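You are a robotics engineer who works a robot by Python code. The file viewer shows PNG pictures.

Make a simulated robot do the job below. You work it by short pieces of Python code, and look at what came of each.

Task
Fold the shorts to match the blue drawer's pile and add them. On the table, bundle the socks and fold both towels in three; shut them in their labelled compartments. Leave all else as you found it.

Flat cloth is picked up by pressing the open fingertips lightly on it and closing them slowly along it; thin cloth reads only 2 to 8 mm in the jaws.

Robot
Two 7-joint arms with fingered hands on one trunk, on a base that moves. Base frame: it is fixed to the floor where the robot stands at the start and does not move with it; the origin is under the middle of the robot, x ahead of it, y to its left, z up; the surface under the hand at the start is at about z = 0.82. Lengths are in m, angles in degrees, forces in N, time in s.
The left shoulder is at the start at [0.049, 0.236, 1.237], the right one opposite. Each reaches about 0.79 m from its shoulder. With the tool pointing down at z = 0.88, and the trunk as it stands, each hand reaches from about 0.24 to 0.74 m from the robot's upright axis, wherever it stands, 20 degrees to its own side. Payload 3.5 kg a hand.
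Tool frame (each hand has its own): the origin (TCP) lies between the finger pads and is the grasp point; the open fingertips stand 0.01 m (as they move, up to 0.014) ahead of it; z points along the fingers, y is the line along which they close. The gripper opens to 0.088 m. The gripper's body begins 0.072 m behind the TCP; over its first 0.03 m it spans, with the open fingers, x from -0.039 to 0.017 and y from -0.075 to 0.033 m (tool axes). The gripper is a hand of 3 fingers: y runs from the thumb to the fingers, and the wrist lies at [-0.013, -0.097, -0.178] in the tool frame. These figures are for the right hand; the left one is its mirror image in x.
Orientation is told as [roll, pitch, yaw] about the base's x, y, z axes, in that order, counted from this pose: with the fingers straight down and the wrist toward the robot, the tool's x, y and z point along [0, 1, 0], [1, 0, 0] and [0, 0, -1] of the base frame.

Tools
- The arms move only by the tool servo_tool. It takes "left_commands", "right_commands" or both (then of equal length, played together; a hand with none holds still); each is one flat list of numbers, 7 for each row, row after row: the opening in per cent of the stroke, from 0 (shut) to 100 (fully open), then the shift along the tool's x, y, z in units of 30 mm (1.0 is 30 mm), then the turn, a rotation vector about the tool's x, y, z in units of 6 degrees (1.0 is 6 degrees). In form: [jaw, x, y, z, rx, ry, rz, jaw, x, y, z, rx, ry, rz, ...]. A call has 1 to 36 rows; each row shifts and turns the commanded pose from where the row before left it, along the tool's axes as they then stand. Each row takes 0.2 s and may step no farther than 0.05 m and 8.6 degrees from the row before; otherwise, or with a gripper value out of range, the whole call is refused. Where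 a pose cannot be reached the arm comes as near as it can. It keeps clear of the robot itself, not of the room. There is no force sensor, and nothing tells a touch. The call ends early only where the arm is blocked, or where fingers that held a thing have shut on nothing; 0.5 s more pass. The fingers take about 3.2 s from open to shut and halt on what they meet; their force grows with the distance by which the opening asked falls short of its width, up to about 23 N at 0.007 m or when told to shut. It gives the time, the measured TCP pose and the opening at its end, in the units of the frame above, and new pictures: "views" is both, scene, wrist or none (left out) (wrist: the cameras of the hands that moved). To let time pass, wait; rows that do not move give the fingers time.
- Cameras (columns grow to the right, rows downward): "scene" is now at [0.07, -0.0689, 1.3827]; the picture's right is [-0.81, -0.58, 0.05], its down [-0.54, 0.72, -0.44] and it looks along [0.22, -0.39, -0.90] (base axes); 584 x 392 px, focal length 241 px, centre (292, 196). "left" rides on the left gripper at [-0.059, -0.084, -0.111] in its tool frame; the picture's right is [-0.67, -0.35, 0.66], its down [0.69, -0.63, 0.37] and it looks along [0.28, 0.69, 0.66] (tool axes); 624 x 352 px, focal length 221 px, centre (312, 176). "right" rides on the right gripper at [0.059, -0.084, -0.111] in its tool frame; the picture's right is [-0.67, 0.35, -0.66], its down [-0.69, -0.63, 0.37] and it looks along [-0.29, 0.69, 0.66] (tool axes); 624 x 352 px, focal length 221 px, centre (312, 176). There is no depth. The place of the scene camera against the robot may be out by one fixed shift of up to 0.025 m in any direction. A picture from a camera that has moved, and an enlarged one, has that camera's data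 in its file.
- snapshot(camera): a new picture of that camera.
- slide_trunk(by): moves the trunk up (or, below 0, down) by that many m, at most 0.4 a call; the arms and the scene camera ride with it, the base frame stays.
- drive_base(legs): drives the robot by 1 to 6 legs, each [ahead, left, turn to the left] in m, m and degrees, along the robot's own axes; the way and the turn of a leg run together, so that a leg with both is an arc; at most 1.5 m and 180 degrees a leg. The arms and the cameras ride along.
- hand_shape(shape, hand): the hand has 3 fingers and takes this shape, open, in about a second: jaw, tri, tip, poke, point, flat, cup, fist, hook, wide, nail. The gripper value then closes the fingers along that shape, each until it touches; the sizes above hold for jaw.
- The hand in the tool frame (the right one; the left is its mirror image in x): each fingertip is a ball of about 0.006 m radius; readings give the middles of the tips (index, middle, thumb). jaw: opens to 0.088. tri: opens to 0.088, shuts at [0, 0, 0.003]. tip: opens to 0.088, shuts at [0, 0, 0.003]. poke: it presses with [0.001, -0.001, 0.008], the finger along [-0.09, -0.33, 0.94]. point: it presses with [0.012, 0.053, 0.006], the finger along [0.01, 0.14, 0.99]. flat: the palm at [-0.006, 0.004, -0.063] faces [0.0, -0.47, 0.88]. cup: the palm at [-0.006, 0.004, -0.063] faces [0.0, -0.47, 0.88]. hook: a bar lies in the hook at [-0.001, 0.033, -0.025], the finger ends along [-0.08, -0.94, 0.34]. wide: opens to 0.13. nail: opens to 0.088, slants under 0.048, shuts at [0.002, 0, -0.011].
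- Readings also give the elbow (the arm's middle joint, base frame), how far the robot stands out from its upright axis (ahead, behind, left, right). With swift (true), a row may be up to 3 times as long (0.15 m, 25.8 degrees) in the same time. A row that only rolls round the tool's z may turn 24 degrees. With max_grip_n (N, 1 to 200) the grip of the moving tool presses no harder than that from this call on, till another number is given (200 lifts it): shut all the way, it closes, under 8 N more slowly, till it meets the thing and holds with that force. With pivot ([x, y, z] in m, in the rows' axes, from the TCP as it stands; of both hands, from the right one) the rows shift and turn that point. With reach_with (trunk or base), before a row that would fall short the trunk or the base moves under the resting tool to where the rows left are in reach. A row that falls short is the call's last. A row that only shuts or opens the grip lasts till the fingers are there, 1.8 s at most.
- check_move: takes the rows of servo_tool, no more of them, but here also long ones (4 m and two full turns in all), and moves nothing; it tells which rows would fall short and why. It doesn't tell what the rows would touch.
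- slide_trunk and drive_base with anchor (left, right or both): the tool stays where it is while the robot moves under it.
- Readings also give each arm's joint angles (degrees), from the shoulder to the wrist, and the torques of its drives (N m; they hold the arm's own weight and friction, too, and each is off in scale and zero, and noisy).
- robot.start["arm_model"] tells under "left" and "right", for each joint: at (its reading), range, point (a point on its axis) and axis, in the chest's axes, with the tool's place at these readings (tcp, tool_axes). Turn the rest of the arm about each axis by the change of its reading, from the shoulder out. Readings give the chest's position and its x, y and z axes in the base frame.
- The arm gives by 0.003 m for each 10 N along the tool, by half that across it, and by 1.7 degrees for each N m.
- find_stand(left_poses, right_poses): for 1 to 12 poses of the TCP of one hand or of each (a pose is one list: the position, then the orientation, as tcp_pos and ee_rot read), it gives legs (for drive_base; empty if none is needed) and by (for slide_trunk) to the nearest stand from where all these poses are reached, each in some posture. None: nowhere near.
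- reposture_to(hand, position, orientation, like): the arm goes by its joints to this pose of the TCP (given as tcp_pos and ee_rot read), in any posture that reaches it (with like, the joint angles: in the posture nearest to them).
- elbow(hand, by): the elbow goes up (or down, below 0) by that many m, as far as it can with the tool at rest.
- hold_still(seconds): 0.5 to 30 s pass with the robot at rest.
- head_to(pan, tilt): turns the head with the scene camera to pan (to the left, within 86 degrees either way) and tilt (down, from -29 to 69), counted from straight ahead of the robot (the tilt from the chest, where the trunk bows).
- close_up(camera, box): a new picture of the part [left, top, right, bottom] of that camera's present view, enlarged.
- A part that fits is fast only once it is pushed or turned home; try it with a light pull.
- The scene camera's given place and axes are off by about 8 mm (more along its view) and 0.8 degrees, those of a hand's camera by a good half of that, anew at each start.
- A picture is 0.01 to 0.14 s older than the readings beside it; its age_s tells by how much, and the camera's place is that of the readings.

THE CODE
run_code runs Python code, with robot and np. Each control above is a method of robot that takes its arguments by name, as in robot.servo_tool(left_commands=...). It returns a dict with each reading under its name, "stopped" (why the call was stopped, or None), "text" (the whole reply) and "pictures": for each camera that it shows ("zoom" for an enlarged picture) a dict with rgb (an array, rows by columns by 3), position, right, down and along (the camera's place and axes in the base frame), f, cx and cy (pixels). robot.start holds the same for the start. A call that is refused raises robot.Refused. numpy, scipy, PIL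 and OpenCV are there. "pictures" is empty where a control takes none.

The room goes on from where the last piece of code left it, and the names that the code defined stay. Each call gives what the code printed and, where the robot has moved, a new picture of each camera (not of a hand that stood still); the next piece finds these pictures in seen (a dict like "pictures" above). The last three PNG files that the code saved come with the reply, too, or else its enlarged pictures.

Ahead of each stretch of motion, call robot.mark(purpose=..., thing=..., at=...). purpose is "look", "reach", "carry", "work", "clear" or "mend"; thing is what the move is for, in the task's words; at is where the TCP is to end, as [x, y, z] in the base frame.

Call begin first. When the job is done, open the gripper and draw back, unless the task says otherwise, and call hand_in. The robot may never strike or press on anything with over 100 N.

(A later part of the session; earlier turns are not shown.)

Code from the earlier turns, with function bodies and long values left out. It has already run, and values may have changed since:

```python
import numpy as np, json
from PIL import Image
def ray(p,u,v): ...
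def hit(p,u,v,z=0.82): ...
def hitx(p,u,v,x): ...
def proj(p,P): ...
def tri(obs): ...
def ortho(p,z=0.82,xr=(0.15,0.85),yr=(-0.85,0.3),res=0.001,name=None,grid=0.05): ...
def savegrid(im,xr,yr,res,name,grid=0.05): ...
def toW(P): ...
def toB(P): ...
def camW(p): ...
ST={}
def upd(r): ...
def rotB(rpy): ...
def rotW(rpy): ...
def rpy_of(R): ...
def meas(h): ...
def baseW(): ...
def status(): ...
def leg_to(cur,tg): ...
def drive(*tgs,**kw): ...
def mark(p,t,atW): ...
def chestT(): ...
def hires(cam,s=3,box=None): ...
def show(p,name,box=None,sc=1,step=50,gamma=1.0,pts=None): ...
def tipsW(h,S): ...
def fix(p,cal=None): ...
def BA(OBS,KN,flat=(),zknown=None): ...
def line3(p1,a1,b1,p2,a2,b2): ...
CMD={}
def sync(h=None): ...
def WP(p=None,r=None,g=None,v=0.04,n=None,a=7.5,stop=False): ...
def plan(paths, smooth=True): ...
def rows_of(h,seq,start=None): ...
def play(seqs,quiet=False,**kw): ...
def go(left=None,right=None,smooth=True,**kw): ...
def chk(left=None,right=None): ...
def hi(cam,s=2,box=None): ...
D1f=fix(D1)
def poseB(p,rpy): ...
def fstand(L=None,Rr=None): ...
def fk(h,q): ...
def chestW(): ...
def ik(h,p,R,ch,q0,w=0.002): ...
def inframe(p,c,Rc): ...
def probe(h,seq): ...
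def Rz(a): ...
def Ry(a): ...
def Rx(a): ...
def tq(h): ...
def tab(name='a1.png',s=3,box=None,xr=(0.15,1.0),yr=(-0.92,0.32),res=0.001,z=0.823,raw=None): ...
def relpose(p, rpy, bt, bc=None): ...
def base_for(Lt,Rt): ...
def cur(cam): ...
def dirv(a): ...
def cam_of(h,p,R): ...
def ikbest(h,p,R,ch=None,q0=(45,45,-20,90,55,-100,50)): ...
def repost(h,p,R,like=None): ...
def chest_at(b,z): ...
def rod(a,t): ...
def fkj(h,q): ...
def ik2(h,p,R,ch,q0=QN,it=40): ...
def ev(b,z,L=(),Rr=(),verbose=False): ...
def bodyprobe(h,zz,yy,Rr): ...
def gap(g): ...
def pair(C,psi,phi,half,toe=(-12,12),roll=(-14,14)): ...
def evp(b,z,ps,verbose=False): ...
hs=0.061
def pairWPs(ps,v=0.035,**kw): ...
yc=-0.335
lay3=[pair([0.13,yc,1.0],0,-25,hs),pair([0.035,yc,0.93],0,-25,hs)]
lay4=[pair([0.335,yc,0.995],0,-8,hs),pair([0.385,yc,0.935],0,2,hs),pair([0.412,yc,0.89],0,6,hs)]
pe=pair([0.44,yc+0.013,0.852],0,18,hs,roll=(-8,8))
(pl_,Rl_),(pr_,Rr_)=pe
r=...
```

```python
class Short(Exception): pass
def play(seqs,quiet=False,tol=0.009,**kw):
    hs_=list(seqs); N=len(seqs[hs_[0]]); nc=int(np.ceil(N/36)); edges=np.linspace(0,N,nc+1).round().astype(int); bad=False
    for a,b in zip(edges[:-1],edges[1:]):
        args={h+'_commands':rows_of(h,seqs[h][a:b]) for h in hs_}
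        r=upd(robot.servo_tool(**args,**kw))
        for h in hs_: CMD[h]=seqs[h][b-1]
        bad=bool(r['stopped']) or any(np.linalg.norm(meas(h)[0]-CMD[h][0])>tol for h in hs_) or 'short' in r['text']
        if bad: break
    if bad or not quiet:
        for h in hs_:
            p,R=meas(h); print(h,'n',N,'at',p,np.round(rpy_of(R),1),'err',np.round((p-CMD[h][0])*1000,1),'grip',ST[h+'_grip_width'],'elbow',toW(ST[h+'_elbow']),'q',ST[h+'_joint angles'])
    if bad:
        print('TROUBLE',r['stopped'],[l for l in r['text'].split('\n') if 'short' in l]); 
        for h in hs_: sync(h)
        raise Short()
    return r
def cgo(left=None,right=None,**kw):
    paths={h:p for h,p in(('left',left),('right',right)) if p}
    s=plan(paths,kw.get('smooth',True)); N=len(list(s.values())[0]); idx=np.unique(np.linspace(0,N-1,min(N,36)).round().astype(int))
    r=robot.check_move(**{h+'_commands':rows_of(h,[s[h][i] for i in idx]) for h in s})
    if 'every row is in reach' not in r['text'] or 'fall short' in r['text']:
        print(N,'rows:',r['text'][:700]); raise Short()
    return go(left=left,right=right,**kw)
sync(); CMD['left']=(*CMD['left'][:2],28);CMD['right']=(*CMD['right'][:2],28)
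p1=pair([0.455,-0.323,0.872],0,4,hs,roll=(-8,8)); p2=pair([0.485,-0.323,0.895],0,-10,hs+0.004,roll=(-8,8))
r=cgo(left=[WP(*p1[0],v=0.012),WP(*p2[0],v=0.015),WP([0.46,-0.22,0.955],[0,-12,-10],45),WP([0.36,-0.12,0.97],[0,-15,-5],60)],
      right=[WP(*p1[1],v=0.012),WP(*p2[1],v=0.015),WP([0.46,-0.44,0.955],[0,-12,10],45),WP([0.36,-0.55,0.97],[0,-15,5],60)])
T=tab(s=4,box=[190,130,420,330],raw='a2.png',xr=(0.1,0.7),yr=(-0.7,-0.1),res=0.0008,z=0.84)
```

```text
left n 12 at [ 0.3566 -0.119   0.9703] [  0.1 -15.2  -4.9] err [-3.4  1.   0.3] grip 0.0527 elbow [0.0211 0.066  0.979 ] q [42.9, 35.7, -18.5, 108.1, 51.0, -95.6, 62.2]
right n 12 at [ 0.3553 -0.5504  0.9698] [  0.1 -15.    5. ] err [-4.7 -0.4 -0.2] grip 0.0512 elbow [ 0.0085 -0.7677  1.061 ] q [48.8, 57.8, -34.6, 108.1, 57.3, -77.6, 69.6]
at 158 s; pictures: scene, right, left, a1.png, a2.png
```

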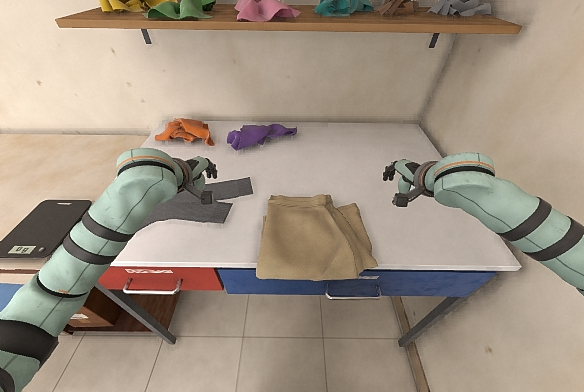

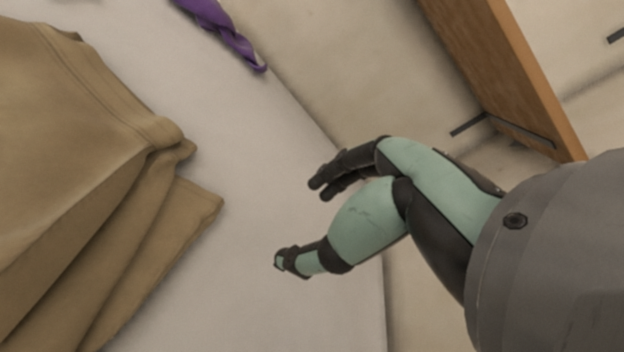

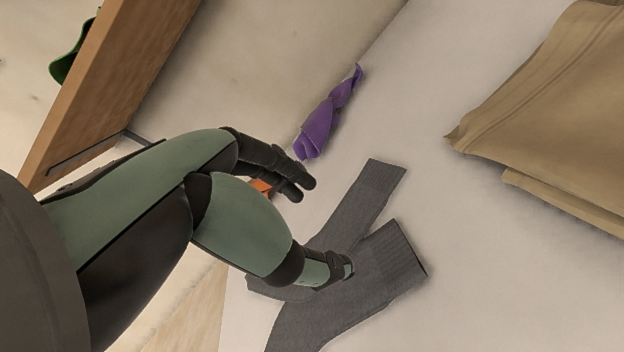

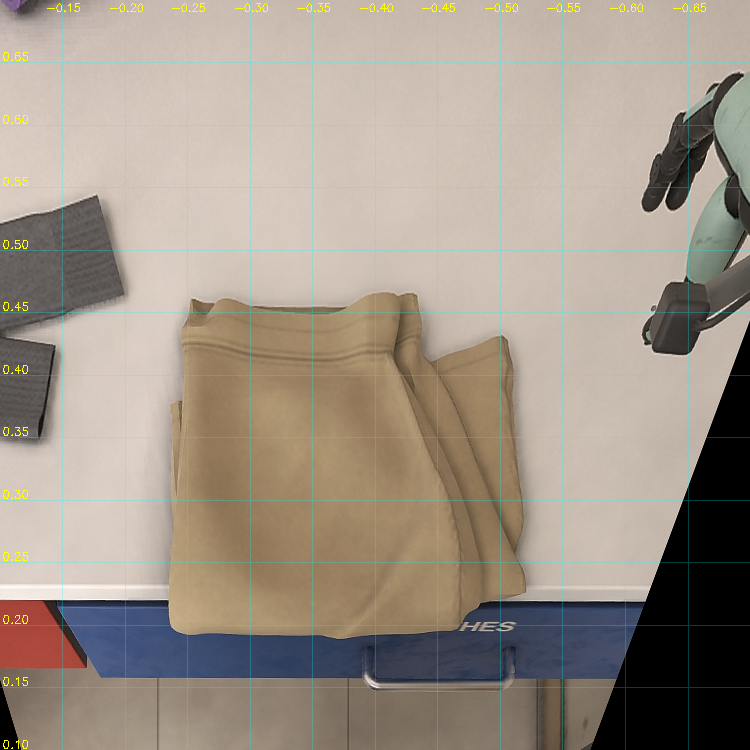

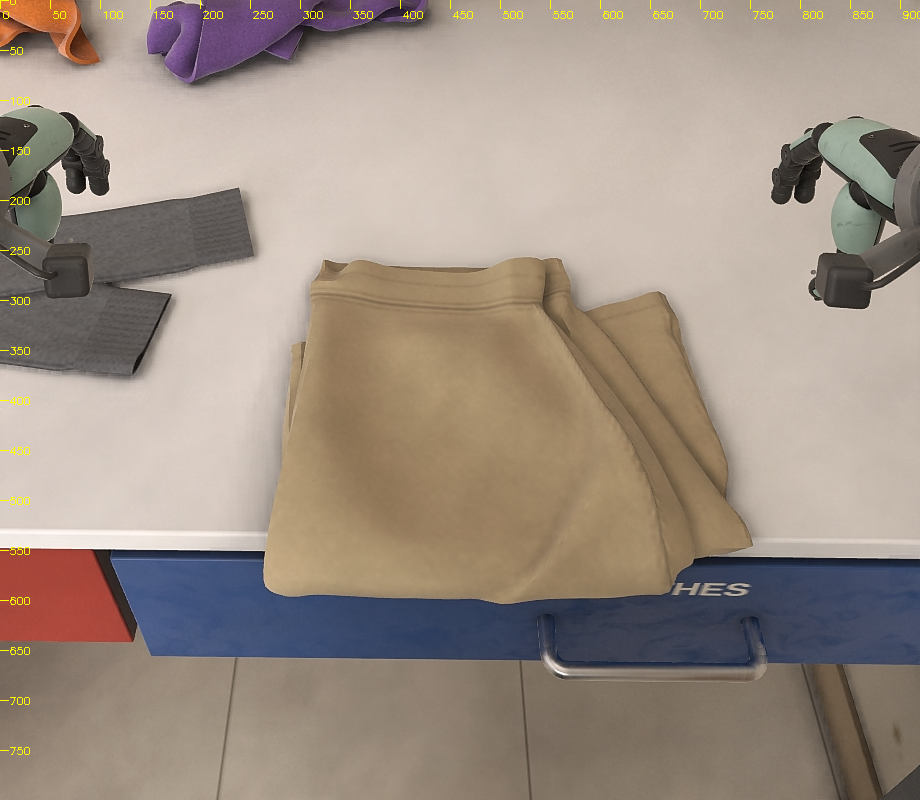

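```python
Tp=T
print('bar',hit(T,600,675,0.717),hit(T,720,676,0.717))
bt=[-0.42,-0.27,0]
print(ev(bt,1.163,[],[([0.207,-0.515,0.7135],[0,-46,0]),([-0.17,-0.515,0.7135],[0,-46,0])],True))
mark('reach','blue drawer handle',[0.165,-0.515,0.752])
r=drive(bt); sync()
r=cgo(right=[WP([0.125,-0.515,0.83],[0,-40,0],40),WP([0.167,-0.515,0.752],[0,-46,0],36,v=0.025)],left=[WP([0.15,-0.13,0.93],[0,-35,-8],85),WP([0.14,-0.16,0.90],[0,-45,-8],100)])
Rh=fix(hi('right',2)); Lh=fix(hi('left',2)); A=fix(hi('scene',5,[230,140,420,280]))
bar=[[0.2045,y,0.717] for y in(-0.43,-0.48,-0.535)]
show(Rh,'a1.png',pts=proj(Rh,bar)); show(Lh,'a2.png',pts=proj(Lh,bar)); show(A,'a3.png',pts=proj(A,bar))
```

```text
bar [ 0.2001 -0.4453  0.717 ] [ 0.2001 -0.5244  0.717 ]
right [24.  6.  3. 57.  7. 12. -8.] 28.7 elbow [-0.2525 -0.5288  0.8798]
right [ -5.  53. -73. 108. -63. -90. 153.] 19.1 elbow [-0.4135 -0.7335  0.9619]
19.089313906772958
left n 8 at [ 0.1398 -0.1601  0.9002] [ -0.1 -44.9  -7.9] err [-0.2 -0.1  0.2] grip 0.0851 elbow [-0.2623  0.0663  0.895 ] q [22.7, 23.6, -31.2, 109.9, -14.1, -52.0, 67.6]
right n 8 at [ 0.1669 -0.5149  0.7519] [  0.4 -46.1  -0.2] err [-0.1  0.1 -0.1] grip 0.0332 elbow [-0.282  -0.6334  0.898 ] q [18.7, 28.2, -29.7, 79.0, -63.7, -30.3, 114.7]
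at 162 s; pictures: scene, right, left, a1.png, a2.png, a3.png
```

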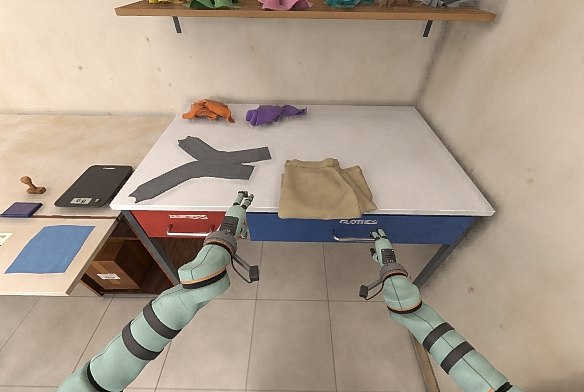

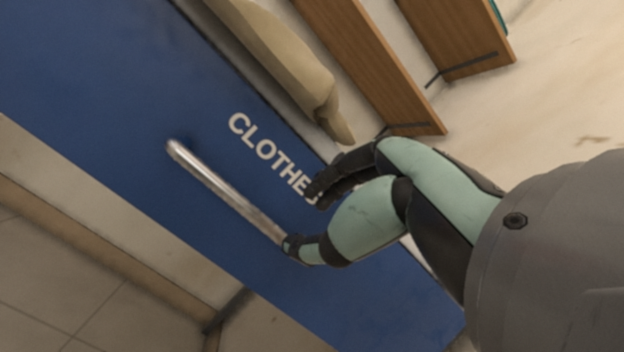

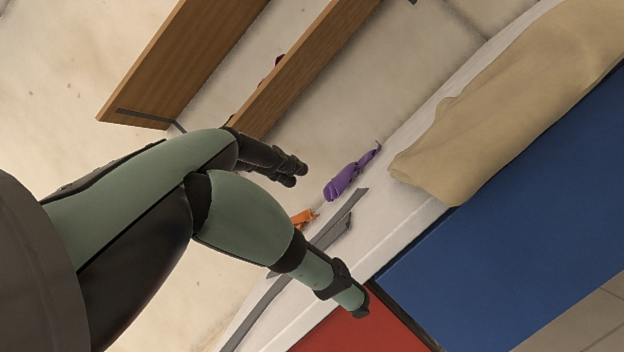

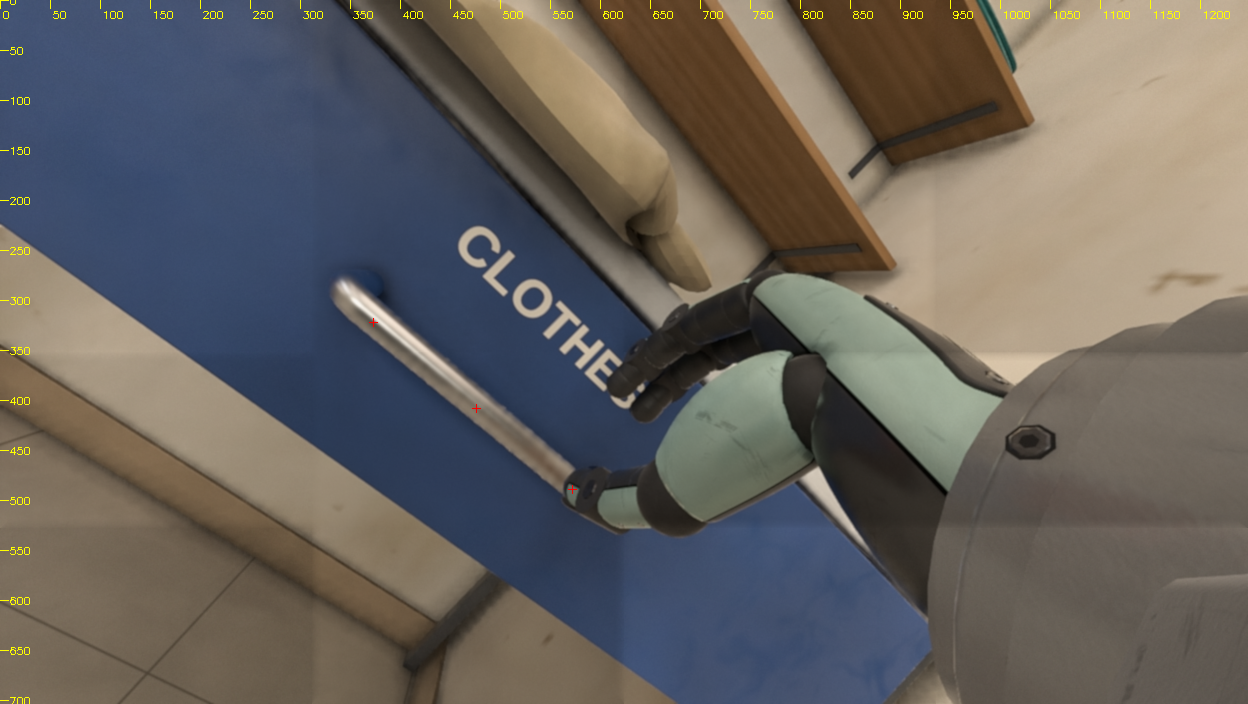

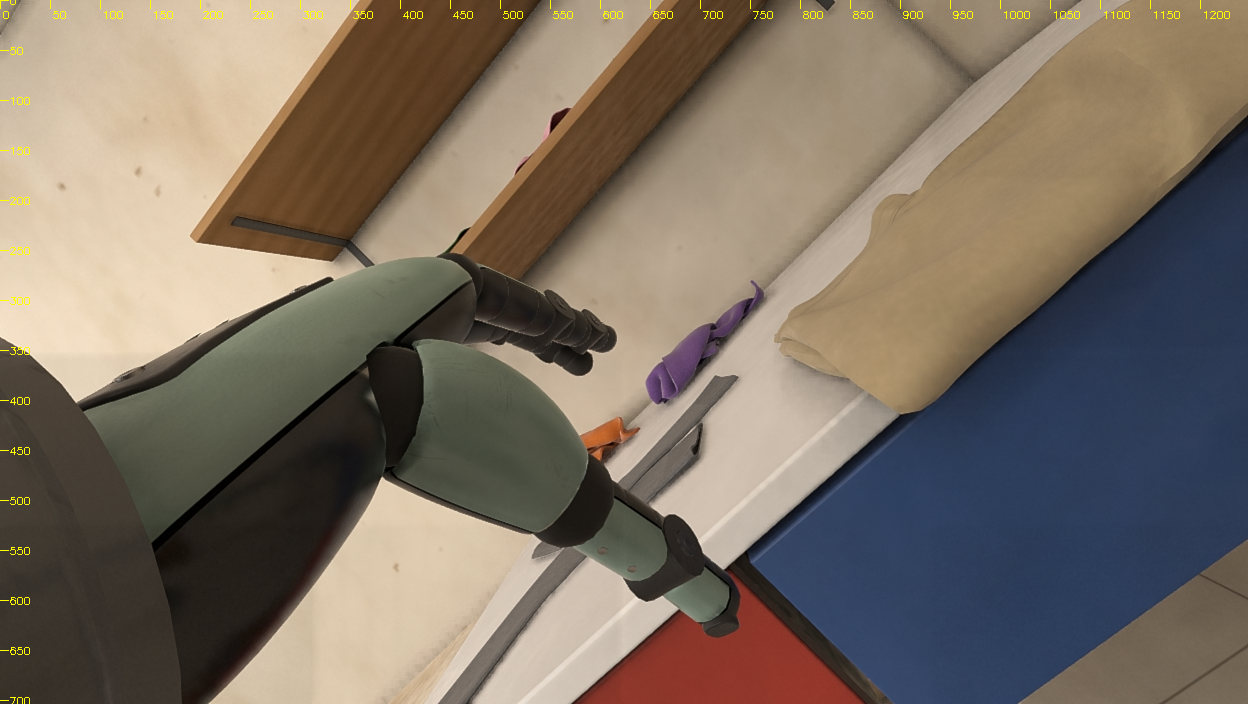

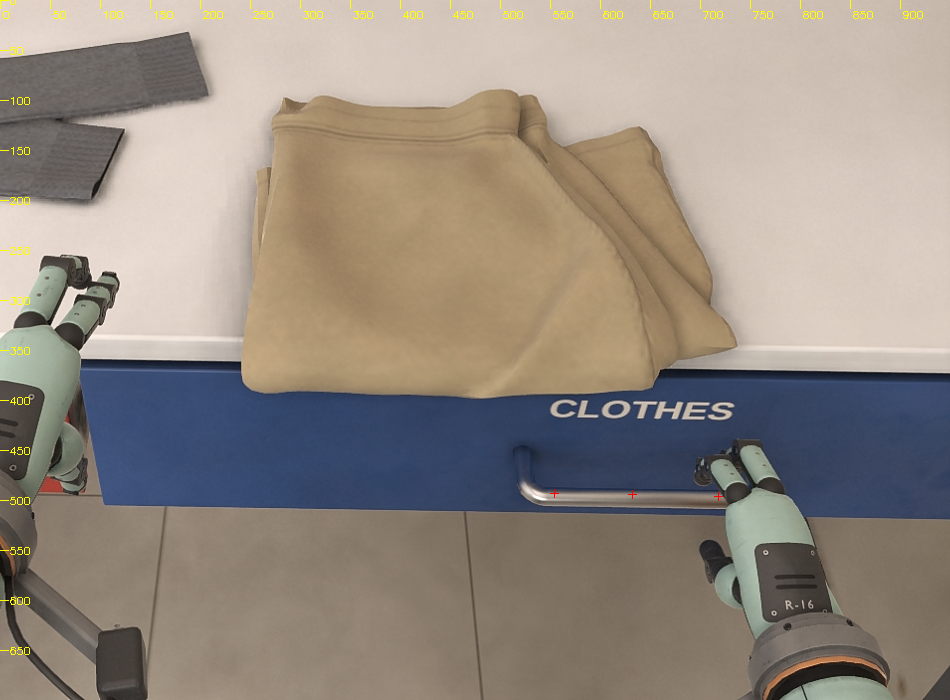

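```python
sync()
mark('reach','blue drawer handle',[0.2035,-0.515,0.7145])
r=go(right=[WP([0.2035,-0.515,0.7145],v=0.018,stop=True),WP(g=0,n=1)])
mark('work','blue drawer',[-0.14,-0.515,0.7145])
r=cgo(right=[WP([0.19,-0.515,0.7145],v=0.008),WP([-0.07,-0.515,0.7145],v=0.035),WP([-0.14,-0.515,0.7145],v=0.012)],tol=0.012); tq('right')
```

```text
right n 4 at [ 0.2056 -0.5155  0.7104] [  0.5 -45.9  -0.3] err [ 2.1 -0.5 -4.1] grip 0.0021 elbow [-0.233  -0.6042  0.906 ] q [28.3, 24.1, -34.1, 57.6, -83.9, -31.0, 140.5]
right n 16 at [-0.1347 -0.5148  0.7106] [  0.5 -45.9  -0.2] err [ 5.3  0.2 -3.9] grip 0.0008 elbow [-0.5125 -0.6703  0.939 ] q [-24.7, 36.3, -37.6, 106.1, -93.8, -51.1, 142.6]
right tips [[0.0057, 0.0063, 0.0034], [-0.0096, 0.0041, 0.0021], [0.0002, -0.001, 0.001]] tq [-3.91, 3.76, 1.05, 7.41, -1.12, -2.14, 0.04] tipsW z [np.float64(0.7128), np.float64(0.712), np.float64(0.7092)]
at 169 s; pictures: scene, right
```

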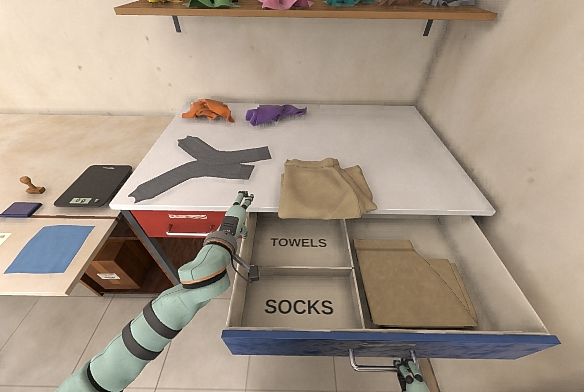

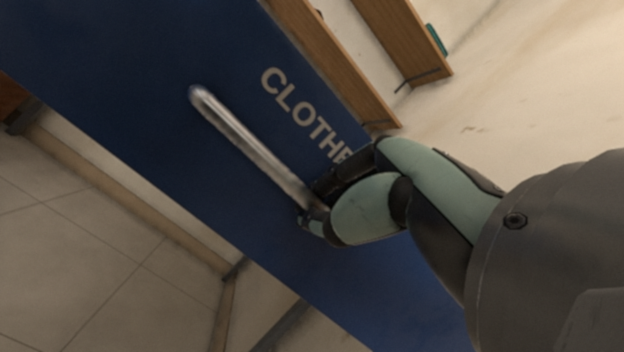

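```python
D2=fix(hi('scene',4,[210,195,570,385])); show(D2,'a1.png',gamma=0.8)
ortho(D2,z=0.69,xr=(-0.17,0.4),yr=(-0.9,-0.1),res=0.0007,name='a2.png')
```

```text
at 169 s; pictures: a1.png, a2.png
```

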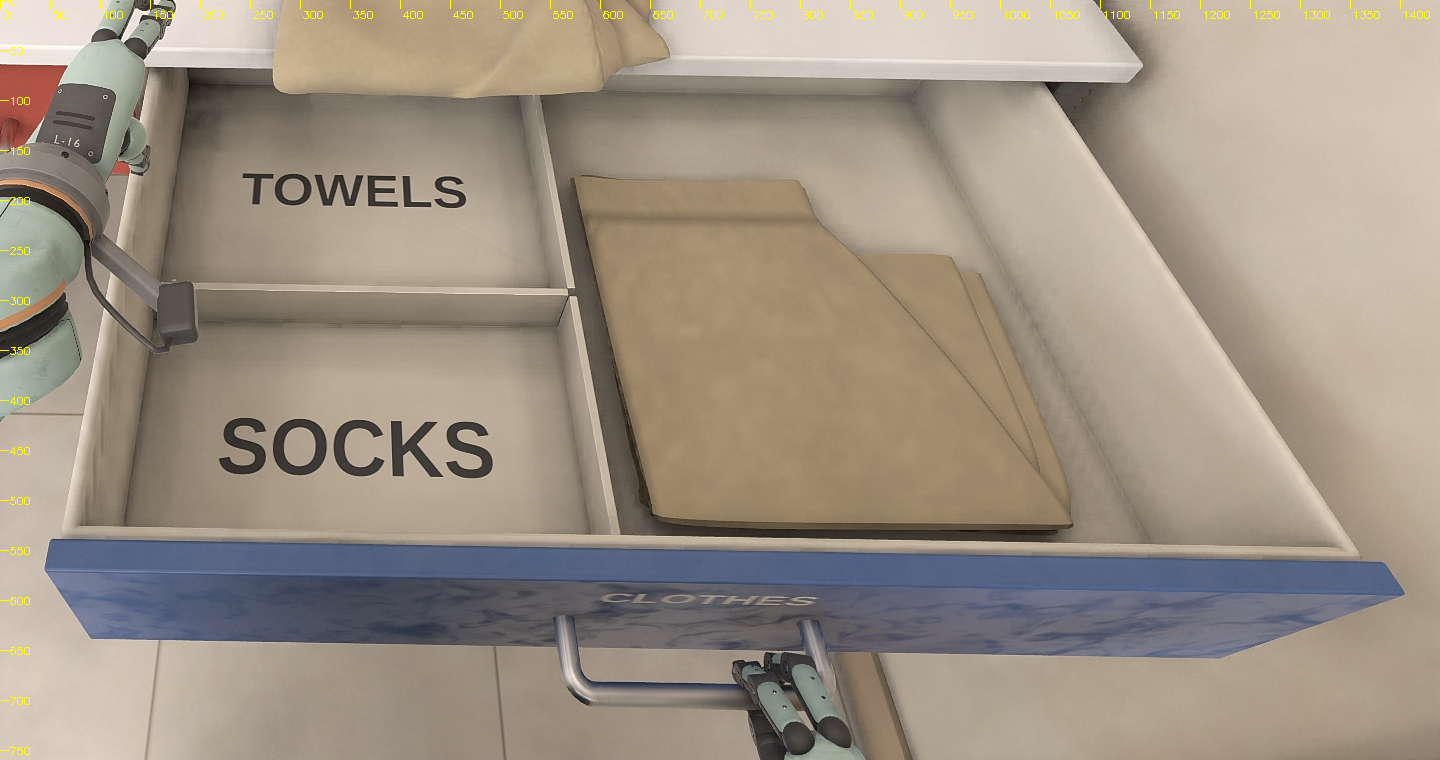

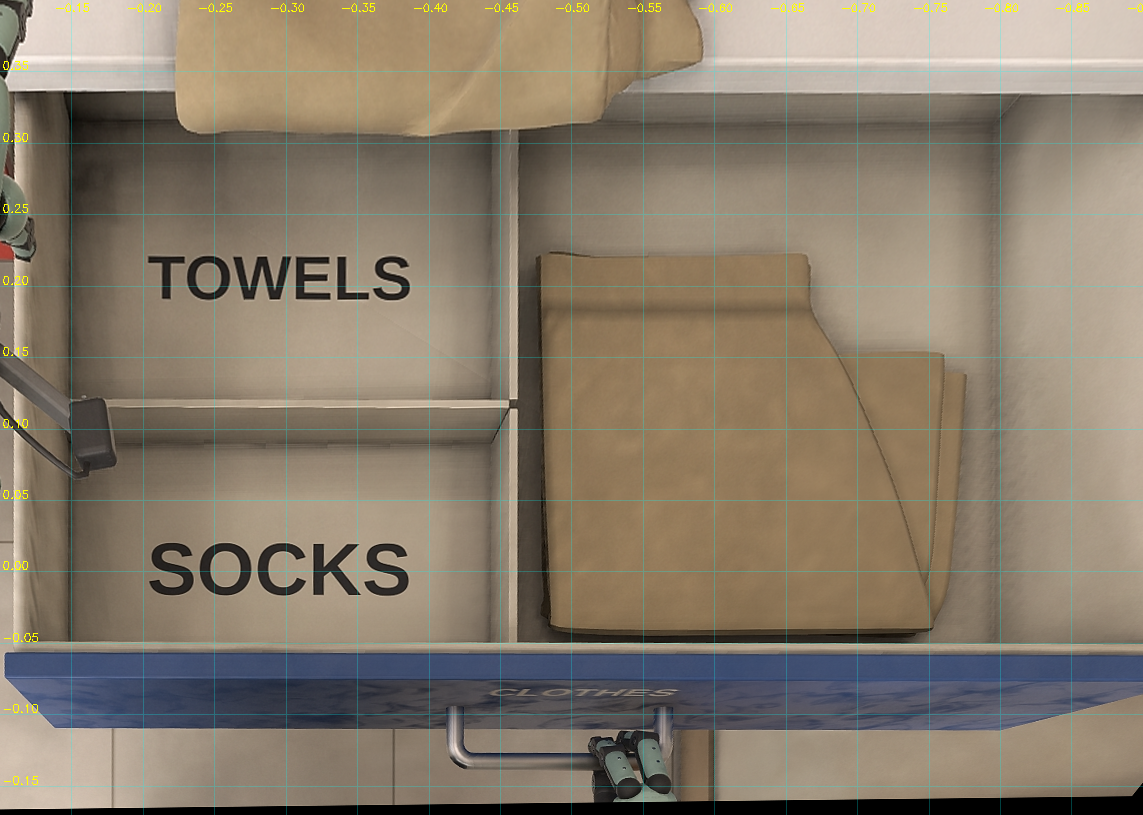

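```python
a=hit(D1f,112,690,0.79); b_=hit(D2,50,540,0.79); a2=hit(D1f,1375,484,0.79); b2=hit(D2,1384,562,0.79); print(a,b_,a2,b2)
dx=((b_[0]-a[0])+(b2[0]-a2[0]))/2; print(dx)
D1s=dict(D1f); D1s['position']=D1f['position']+[dx,0,0]
for n,p,q in(('waistL',(551,229),(572,177)),('waistR',(781,202),(801,180)),('hem1',(941,259),(952,256)),('hem2',(971,273),(981,273)),('foldR',(1090,504),(1072,524)),('foldL',(694,567),(653,516)),('divX',(575,352),(572,292)),('divFloor',(558,390),(557,325)),('frontL',(112,690),(50,540)),('frontR',(1375,484),(1384,562)),('S',(520,540),(493,462))):
    print(n,tri([(D1s,*p),(D2,*q)]))
print(hit(D2,185,84,0.662),hit(D2,912,96,0.662),hit(D2,80,526,0.785),hit(D2,1345,547,0.785))
```

```text
[-0.0158 -0.1291  0.79  ] [-0.0853 -0.1284  0.79  ] [-0.0181 -0.8367  0.79  ] [-0.0865 -0.8366  0.79  ]
-0.0689391453124719
waistL (array([ 0.2151, -0.4735,  0.7006]), [array([-0.1,  0.6]), array([ 0. , -0.6])])
waistR (array([ 0.2398, -0.6819,  0.6642]), [array([-0.2, -0.6]), array([-0.1,  0.5])])
hem1 (array([ 0.1682, -0.78  ,  0.6644]), [array([-0.2, -0.2]), array([-0. ,  0.1])])
hem2 (array([ 0.1545, -0.7984,  0.6617]), [array([-0.3, -0.6]), array([0. , 0.5])])
foldR (array([-0.0358, -0.7602,  0.6786]), [array([-0.3, -0.3]), array([0.1, 0.2])])
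foldL (array([-0.0318, -0.4911,  0.6697]), [array([-0.2, -0.2]), array([0. , 0.1])])
divX (array([ 0.1125, -0.4564,  0.6997]), [array([-0.1,  0.1]), array([-0. , -0.2])])
divFloor (array([ 0.1088, -0.4526,  0.6552]), [array([-0.1,  0.2]), array([-0. , -0.3])])
frontL (array([-0.086 , -0.1292,  0.7933]), [array([0. , 0.4]), array([ 0.1, -0.6])])
frontR (array([-0.0867, -0.8369,  0.7898]), [array([-0.7, -0.5]), array([0.4, 0.5])])
S (array([ 0.0057, -0.3912,  0.6584]), [array([0.2, 0.9]), array([-0.2, -1. ])])
[ 0.3403 -0.1389  0.662 ] [ 0.3384 -0.8197  0.662 ] [-0.0768 -0.1419  0.785 ] [-0.078  -0.8259  0.785 ]
at 169 s; pictures: none, as the robot has not moved
```

```python
mark('work','blue drawer',[-0.165,-0.515,0.7145])
r=go(right=[WP([-0.152,-0.515,0.7145],v=0.006)],tol=0.02); tq('right')
if meas('right')[0][0]<-0.1445:
    r=go(right=[WP([-0.166,-0.515,0.7145],v=0.007)],tol=0.022); tq('right')
```

```text
right n 2 at [-0.1469 -0.5148  0.7106] [  0.5 -45.9  -0.3] err [ 5.1  0.2 -3.9] grip 0.0008 elbow [-0.5198 -0.6703  0.944 ] q [-26.1, 36.7, -38.2, 106.4, -94.9, -52.6, 144.1]
right tips [[0.0057, 0.0063, 0.0034], [-0.0096, 0.0041, 0.0021], [0.0002, -0.001, 0.001]] tq [-5.55, 4.66, 0.96, 7.15, -1.06, -2.1, 0.08] tipsW z [np.float64(0.7128), np.float64(0.712), np.float64(0.7092)]
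right n 2 at [-0.1609 -0.5147  0.7106] [  0.5 -45.9  -0.3] err [ 5.1  0.3 -3.9] grip 0.0008 elbow [-0.5268 -0.6712  0.949 ] q [-27.8, 37.2, -38.9, 106.6, -96.1, -54.2, 145.7]
right tips [[0.0057, 0.0063, 0.0034], [-0.0096, 0.0041, 0.0021], [0.0002, -0.001, 0.001]] tq [-5.72, 4.13, 0.55, 6.83, -1.09, -2.14, 0.06] tipsW z [np.float64(0.7128), np.float64(0.712), np.float64(0.7092)]
at 171 s; pictures: scene, right
```

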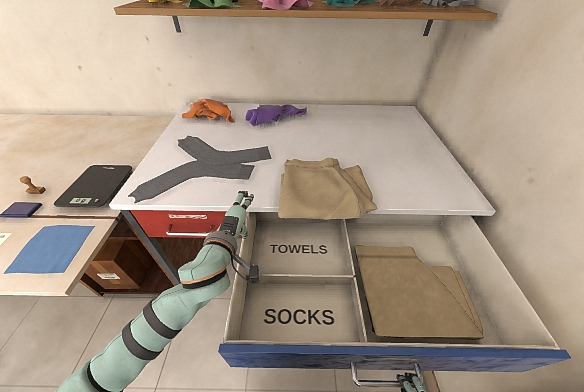

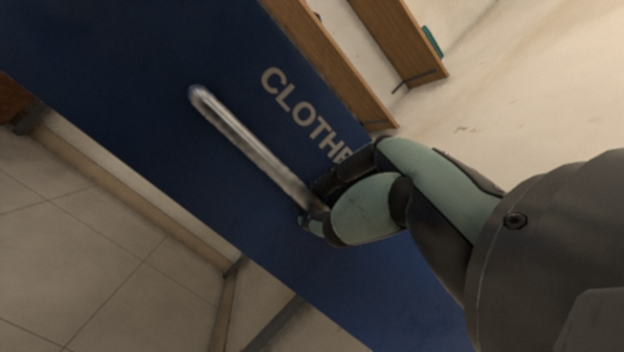

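```python
mark('reach','shorts',[0.17,-0.458,0.865])
r=go(right=[WP([-0.161,-0.515,0.7135],g=38,n=1,stop=True),WP(n=3,stop=True)],tol=0.012,quiet=True)
sync()
Rp=[WP([-0.188,-0.513,0.742],v=0.02),WP([-0.178,-0.50,0.80],[0,-38,0],45,v=0.03),WP([-0.09,-0.48,0.865],[0,-38,2],70),WP([0.10,-0.46,0.885],[0,-52,5],100),WP([0.16,-0.458,0.862],[0,-58,5],v=0.03)]
Lp=[None,None,WP([0.13,-0.19,0.90]),WP([0.13,-0.25,0.885],[0,-54,-5]),WP([0.16,-0.263,0.862],[0,-58,-5])]
r=cgo(left=Lp,right=Rp)
Rh=fix(hi('right',2)); Lh=fix(hi('left',2)); A=fix(hi('scene',5,[230,140,420,280]))
edge=[[0.241,y,0.82] for y in(-0.15,-0.2,-0.55,-0.6,-0.65)]
show(Rh,'a1.png',pts=proj(Rh,edge)); show(Lh,'a2.png',pts=proj(Lh,edge)); show(A,'a3.png',pts=proj(A,edge))
```

```text
left n 17 at [ 0.1616 -0.2627  0.8615] [  0.5 -58.2  -5.7] err [ 1.6  0.3 -0.5] grip 0.0851 elbow [-0.2377 -0.0223  0.887 ] q [29.0, 8.0, -42.2, 83.2, -61.2, -50.3, 104.4]
right n 17 at [ 0.1604 -0.4574  0.8612] [ -0.4 -57.8   5.4] err [ 0.4  0.6 -0.8] grip 0.088 elbow [-0.2982 -0.6161  0.885 ] q [15.4, 23.6, -23.9, 96.3, -62.6, -27.7, 99.4]
at 177 s; pictures: scene, right, left, a1.png, a2.png, a3.png
```

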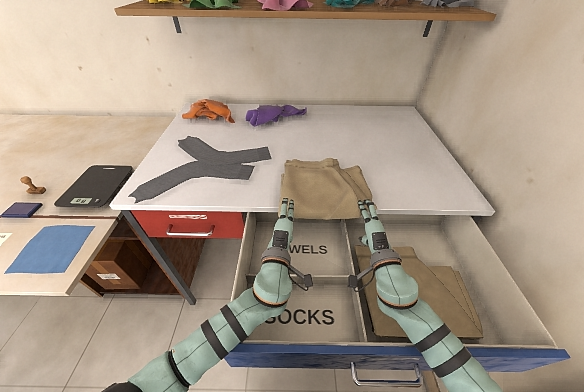

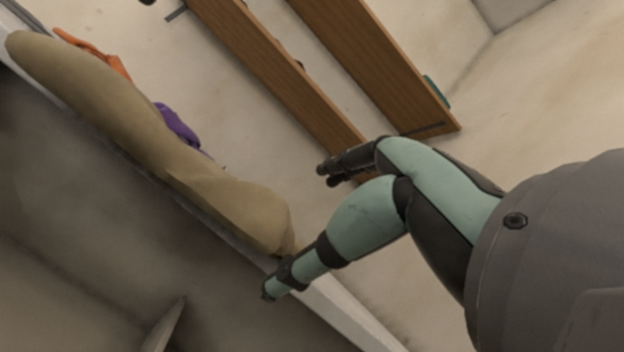

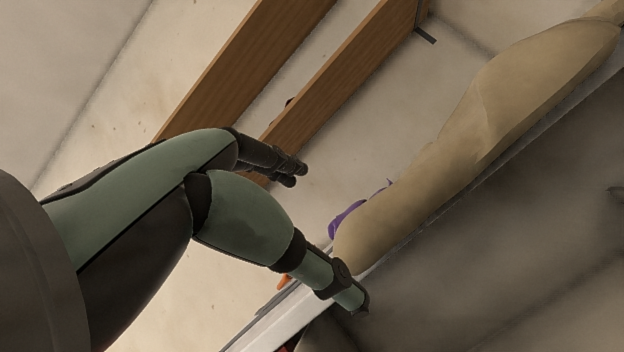

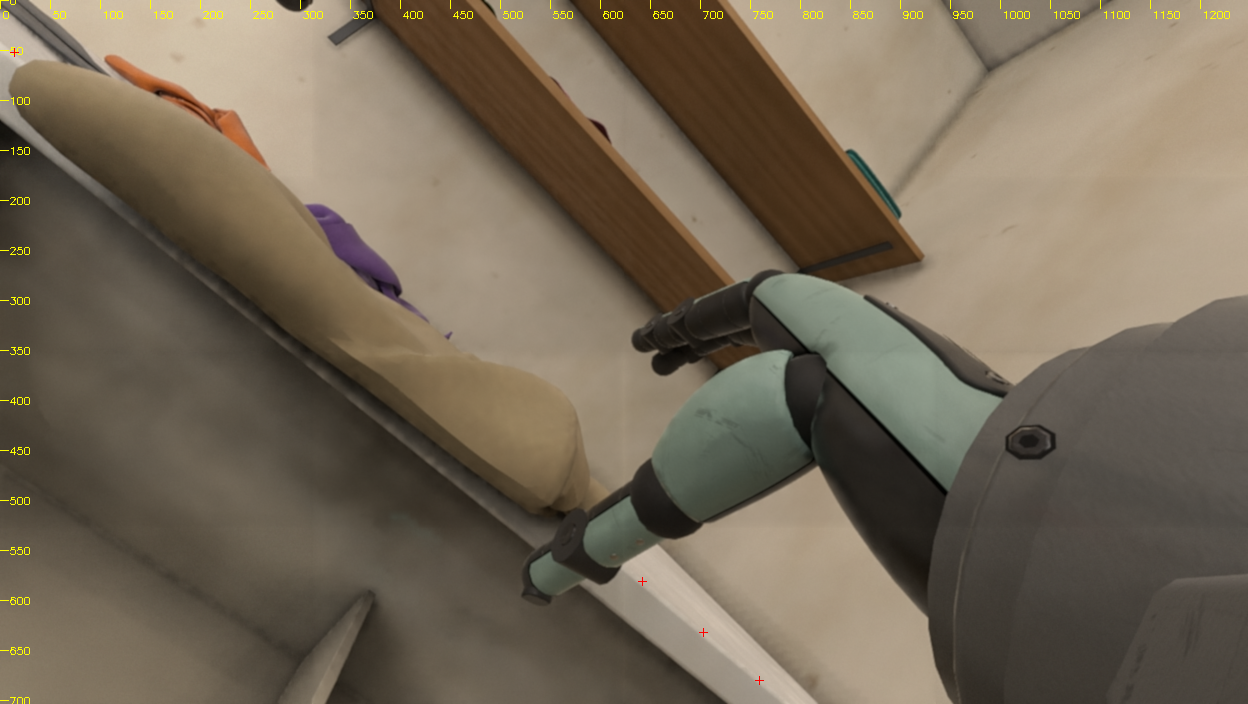

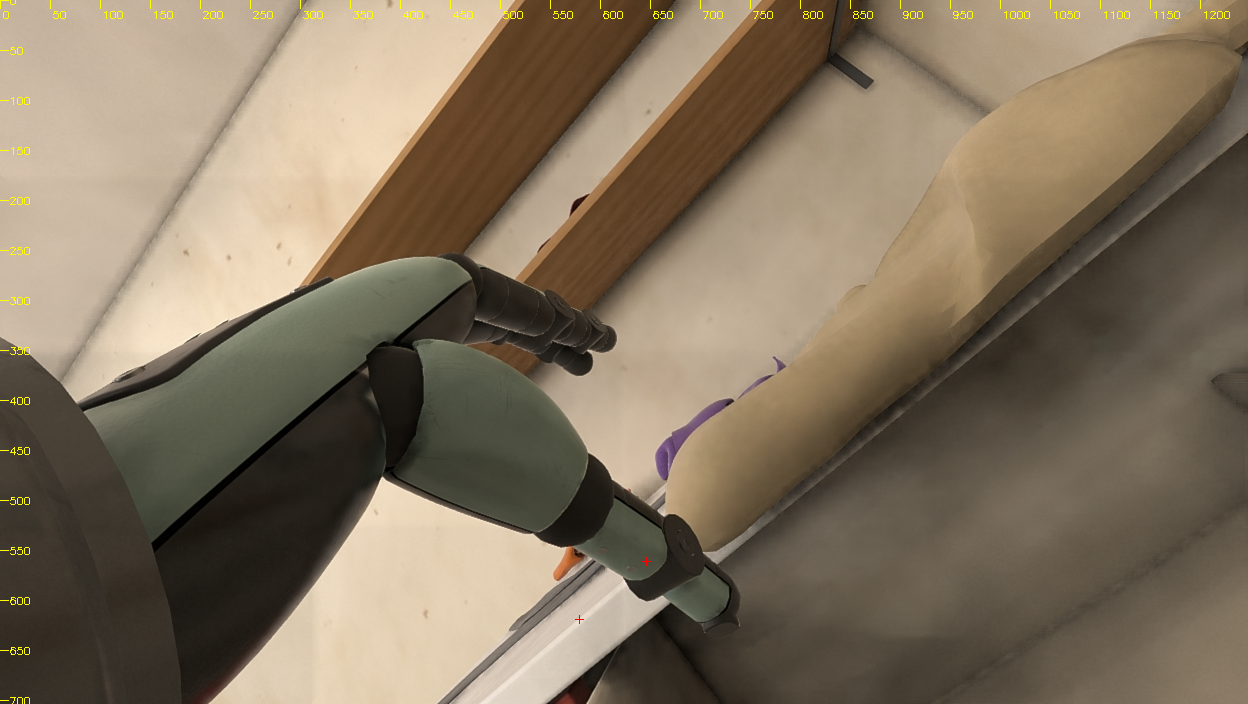

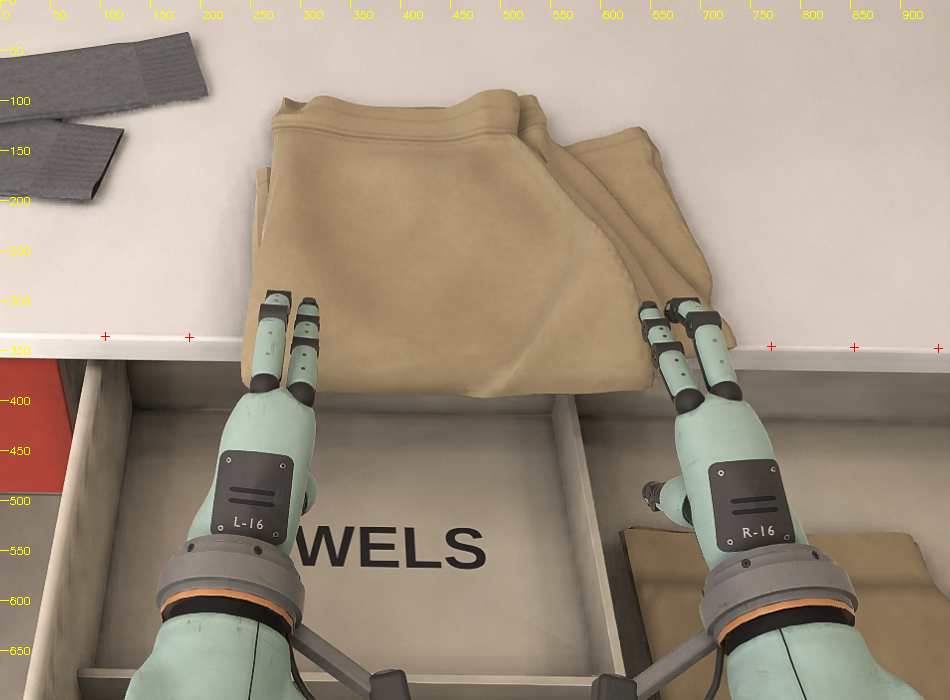

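```python
sync()
mark('reach','shorts',[0.243,-0.452,0.846])
def both(x,z,yl_,yr_,g=None,**kw): return WP([x,yl_,z],g=g,**kw),WP([x,yr_,z],g=g,**kw)
ws=[both(0.185,0.834,-0.265,-0.454,v=0.02),both(0.234,0.833,-0.266,-0.452,v=0.014,stop=True),both(0.238,0.845,-0.266,-0.452,g=45,n=8,stop=True),both(0.244,0.847,-0.266,-0.452,g=0,n=7,stop=True),both(0.244,0.847,-0.266,-0.452,n=3)]
r=cgo(left=[w[0] for w in ws],right=[w[1] for w in ws]); tq('left');tq('right')
A=hi('left',3,[200,100,480,330]); B=hi('right',3,[150,100,420,330]); 
Image.fromarray(np.hstack([A['rgb'],B['rgb']])).save('a1.png')
A=fix(hi('scene',5,[230,140,420,280]));show(A,'a2.png')
```

```text
left n 24 at [ 0.2437 -0.265   0.8471] [  0.5 -58.2  -5.7] err [-0.3  1.   0.1] grip 0.0044 elbow [-0.1745 -0.0557  0.927 ] q [43.5, 4.4, -40.4, 57.3, -69.9, -45.7, 121.7]
right n 24 at [ 0.2437 -0.4528  0.8465] [ -0.4 -57.8   5.4] err [-0.3 -0.8 -0.5] grip 0.005 elbow [-0.2238 -0.5851  0.904 ] q [29.7, 19.5, -23.2, 73.2, -81.5, -23.5, 119.3]
left tips [[-0.0061, 0.0071, 0.0039], [0.01, 0.0063, 0.0014], [-0.0034, -0.0079, 0.0003]] tq [12.0, -0.32, 2.99, 4.07, -0.2, -0.15, 0.11] tipsW z [np.float64(0.8511), np.float64(0.8518), np.float64(0.8402)]
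right tips [[0.0048, 0.0082, 0.004], [-0.008, 0.0081, 0.0038], [0.002, -0.0101, 0.0023]] tq [11.01, 1.97, 3.2, 5.09, -0.13, -0.24, -0.01] tipsW z [np.float64(0.8513), np.float64(0.8514), np.float64(0.8367)]
at 184 s; pictures: scene, right, left, a1.png, a2.png
```

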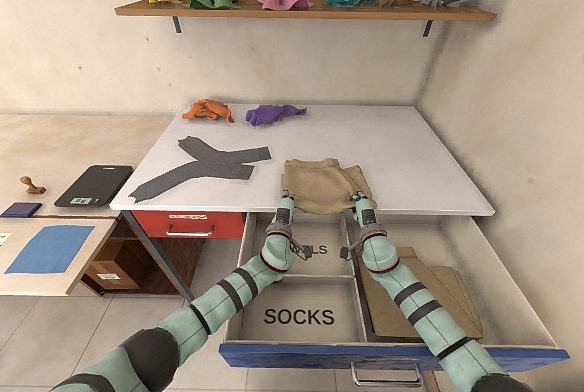

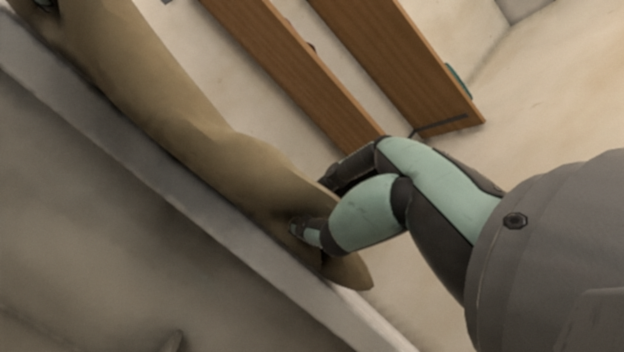

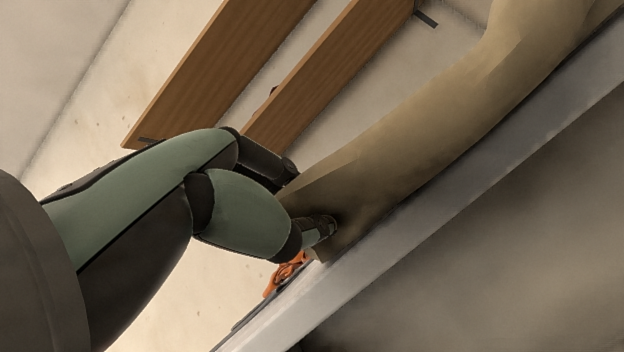

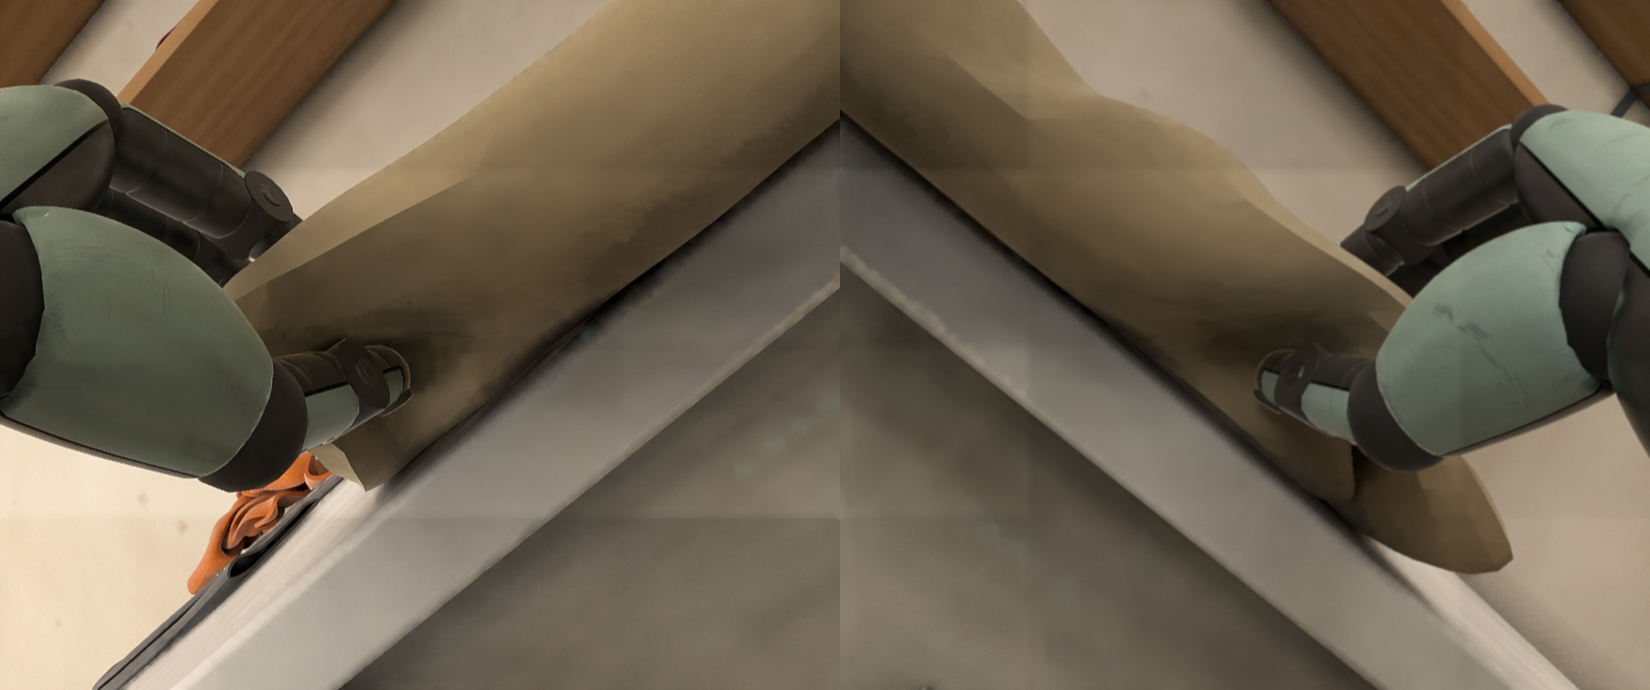

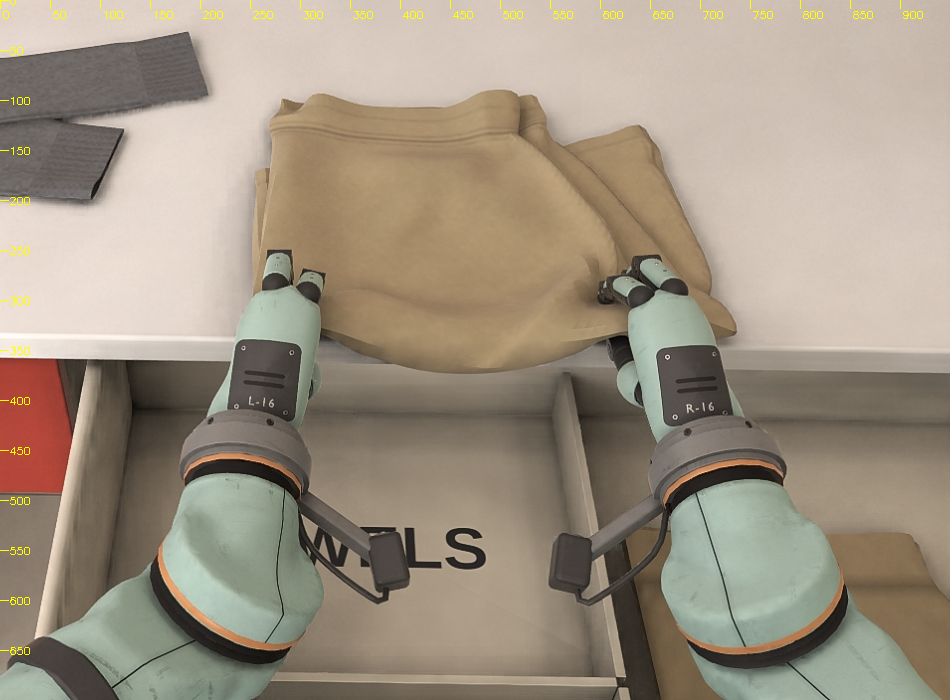

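```python
hs2=0.094
def pp(x,y,z,phi,psi=0): return pair([x,y,z],psi,phi,hs2,toe=(-5,5),roll=(0,0))
yt=-0.609
lay=[pp(0.19,yt,1.07,-35),pp(0.185,yt,0.92,-30),pp(0.09,yt,0.81,-18),pp(-0.01,yt,0.725,0)]
for bt in([-0.48,-0.36,-12],[-0.47,-0.33,-18],[-0.48,-0.40,-10]):
    print(bt,evp(bt,1.163,lay,True))
```

```text
left [ 75.   7. -36.  70.  14. -93.  84.] 30.1 elbow [-0.1024 -0.2487  1.062 ]
right [ 60.  37. -20.  79.  49. -55.  28.] 57.1 elbow [-0.2482 -0.7779  1.0468]
left [ 66.   5. -45.  60.   6. -80.  92.] 28.1 elbow [-0.1251 -0.2425  1.0142]
right [ 52.  34. -27.  70.  41. -39.  24.] 48.1 elbow [-0.2697 -0.7661  1.0019]
left [ 53.   3. -50.  68.  10. -87.  97.] 25.6 elbow [-0.1667 -0.229   0.9567]
right [ 37.  36. -28.  82.  41. -46.  29.] 59.2 elbow [-0.337  -0.7817  0.9565]
left [ 45.  -0. -52.  70.  22. -92.  99.] 22.9 elbow [-0.2036 -0.2248  0.9249]
right [ 27.  38. -29.  87.  49. -60.  31.] 60.6 elbow [-0.3836 -0.7871  0.9371]
[-0.48, -0.36, -12] [np.float64(30.0), np.float64(28.0), np.float64(26.0), np.float64(23.0)]
left [ 72.   9. -34.  74.  14. -99.  87.] 32.2 elbow [-0.0798 -0.2436  1.0519]
right [ 65.  32. -21.  71.  53. -51.  19.] 49.0 elbow [-0.2571 -0.7472  1.0573]
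left [ 63.   7. -41.  65.   5. -86.  93.] 30.0 elbow [-0.1055 -0.2336  1.0009]
right [ 57.  29. -30.  61.  50. -34.  12.] 39.1 elbow [-0.2734 -0.7342  1.0147]
left [ 51.   4. -47.  70.   9. -93. 100.] 26.7 elbow [-0.1476 -0.2217  0.9488]
right [ 42.  33. -31.  75.  48. -43.  19.] 52.6 elbow [-0.3413 -0.7512  0.9638]
left [ 43.   0. -50.  71.  21. -96. 104.] 23.5 elbow [-0.1839 -0.2181  0.9203]
right [ 32.  34. -30.  81.  54. -59.  22.] 57.4 elbow [-0.3888 -0.7542  0.9394]
[-0.47, -0.33, -18] [np.float64(32.0), np.float64(30.0), np.float64(27.0), np.float64(23.0)]
left [ 72.  10. -35.  77.  15. -93.  81.] 32.8 elbow [-0.1059 -0.2562  1.0486]
right [ 58.  36. -20.  85.  44. -59.  36.] 59.4 elbow [-0.2365 -0.8071  1.0387]
left [ 61.   7. -42.  68.   5. -79.  87.] 30.5 elbow [-0.1343 -0.2494  0.9962]
right [ 49.  32. -27.  76.  34. -43.  34.] 53.9 elbow [-0.2626 -0.7947  0.9902]
left [ 48.   5. -47.  75.   8. -87.  92.] 28.2 elbow [-0.1814 -0.2357  0.9401]
right [ 35.  35. -28.  87.  35. -50.  37.] 57.6 elbow [-0.3298 -0.8099  0.9464]
left [ 39.   3. -50.  77.  20. -93.  94.] 25.9 elbow [-0.2213 -0.2311  0.9096]
right [ 26.  36. -30.  92.  44. -63.  39.] 59.3 elbow [-0.3758 -0.8174  0.9295]
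[-0.48, -0.4, -10] [np.float64(33.0), np.float64(30.0), np.float64(28.0), np.float64(26.0)]
at 184 s; pictures: none, as the robot has not moved
```

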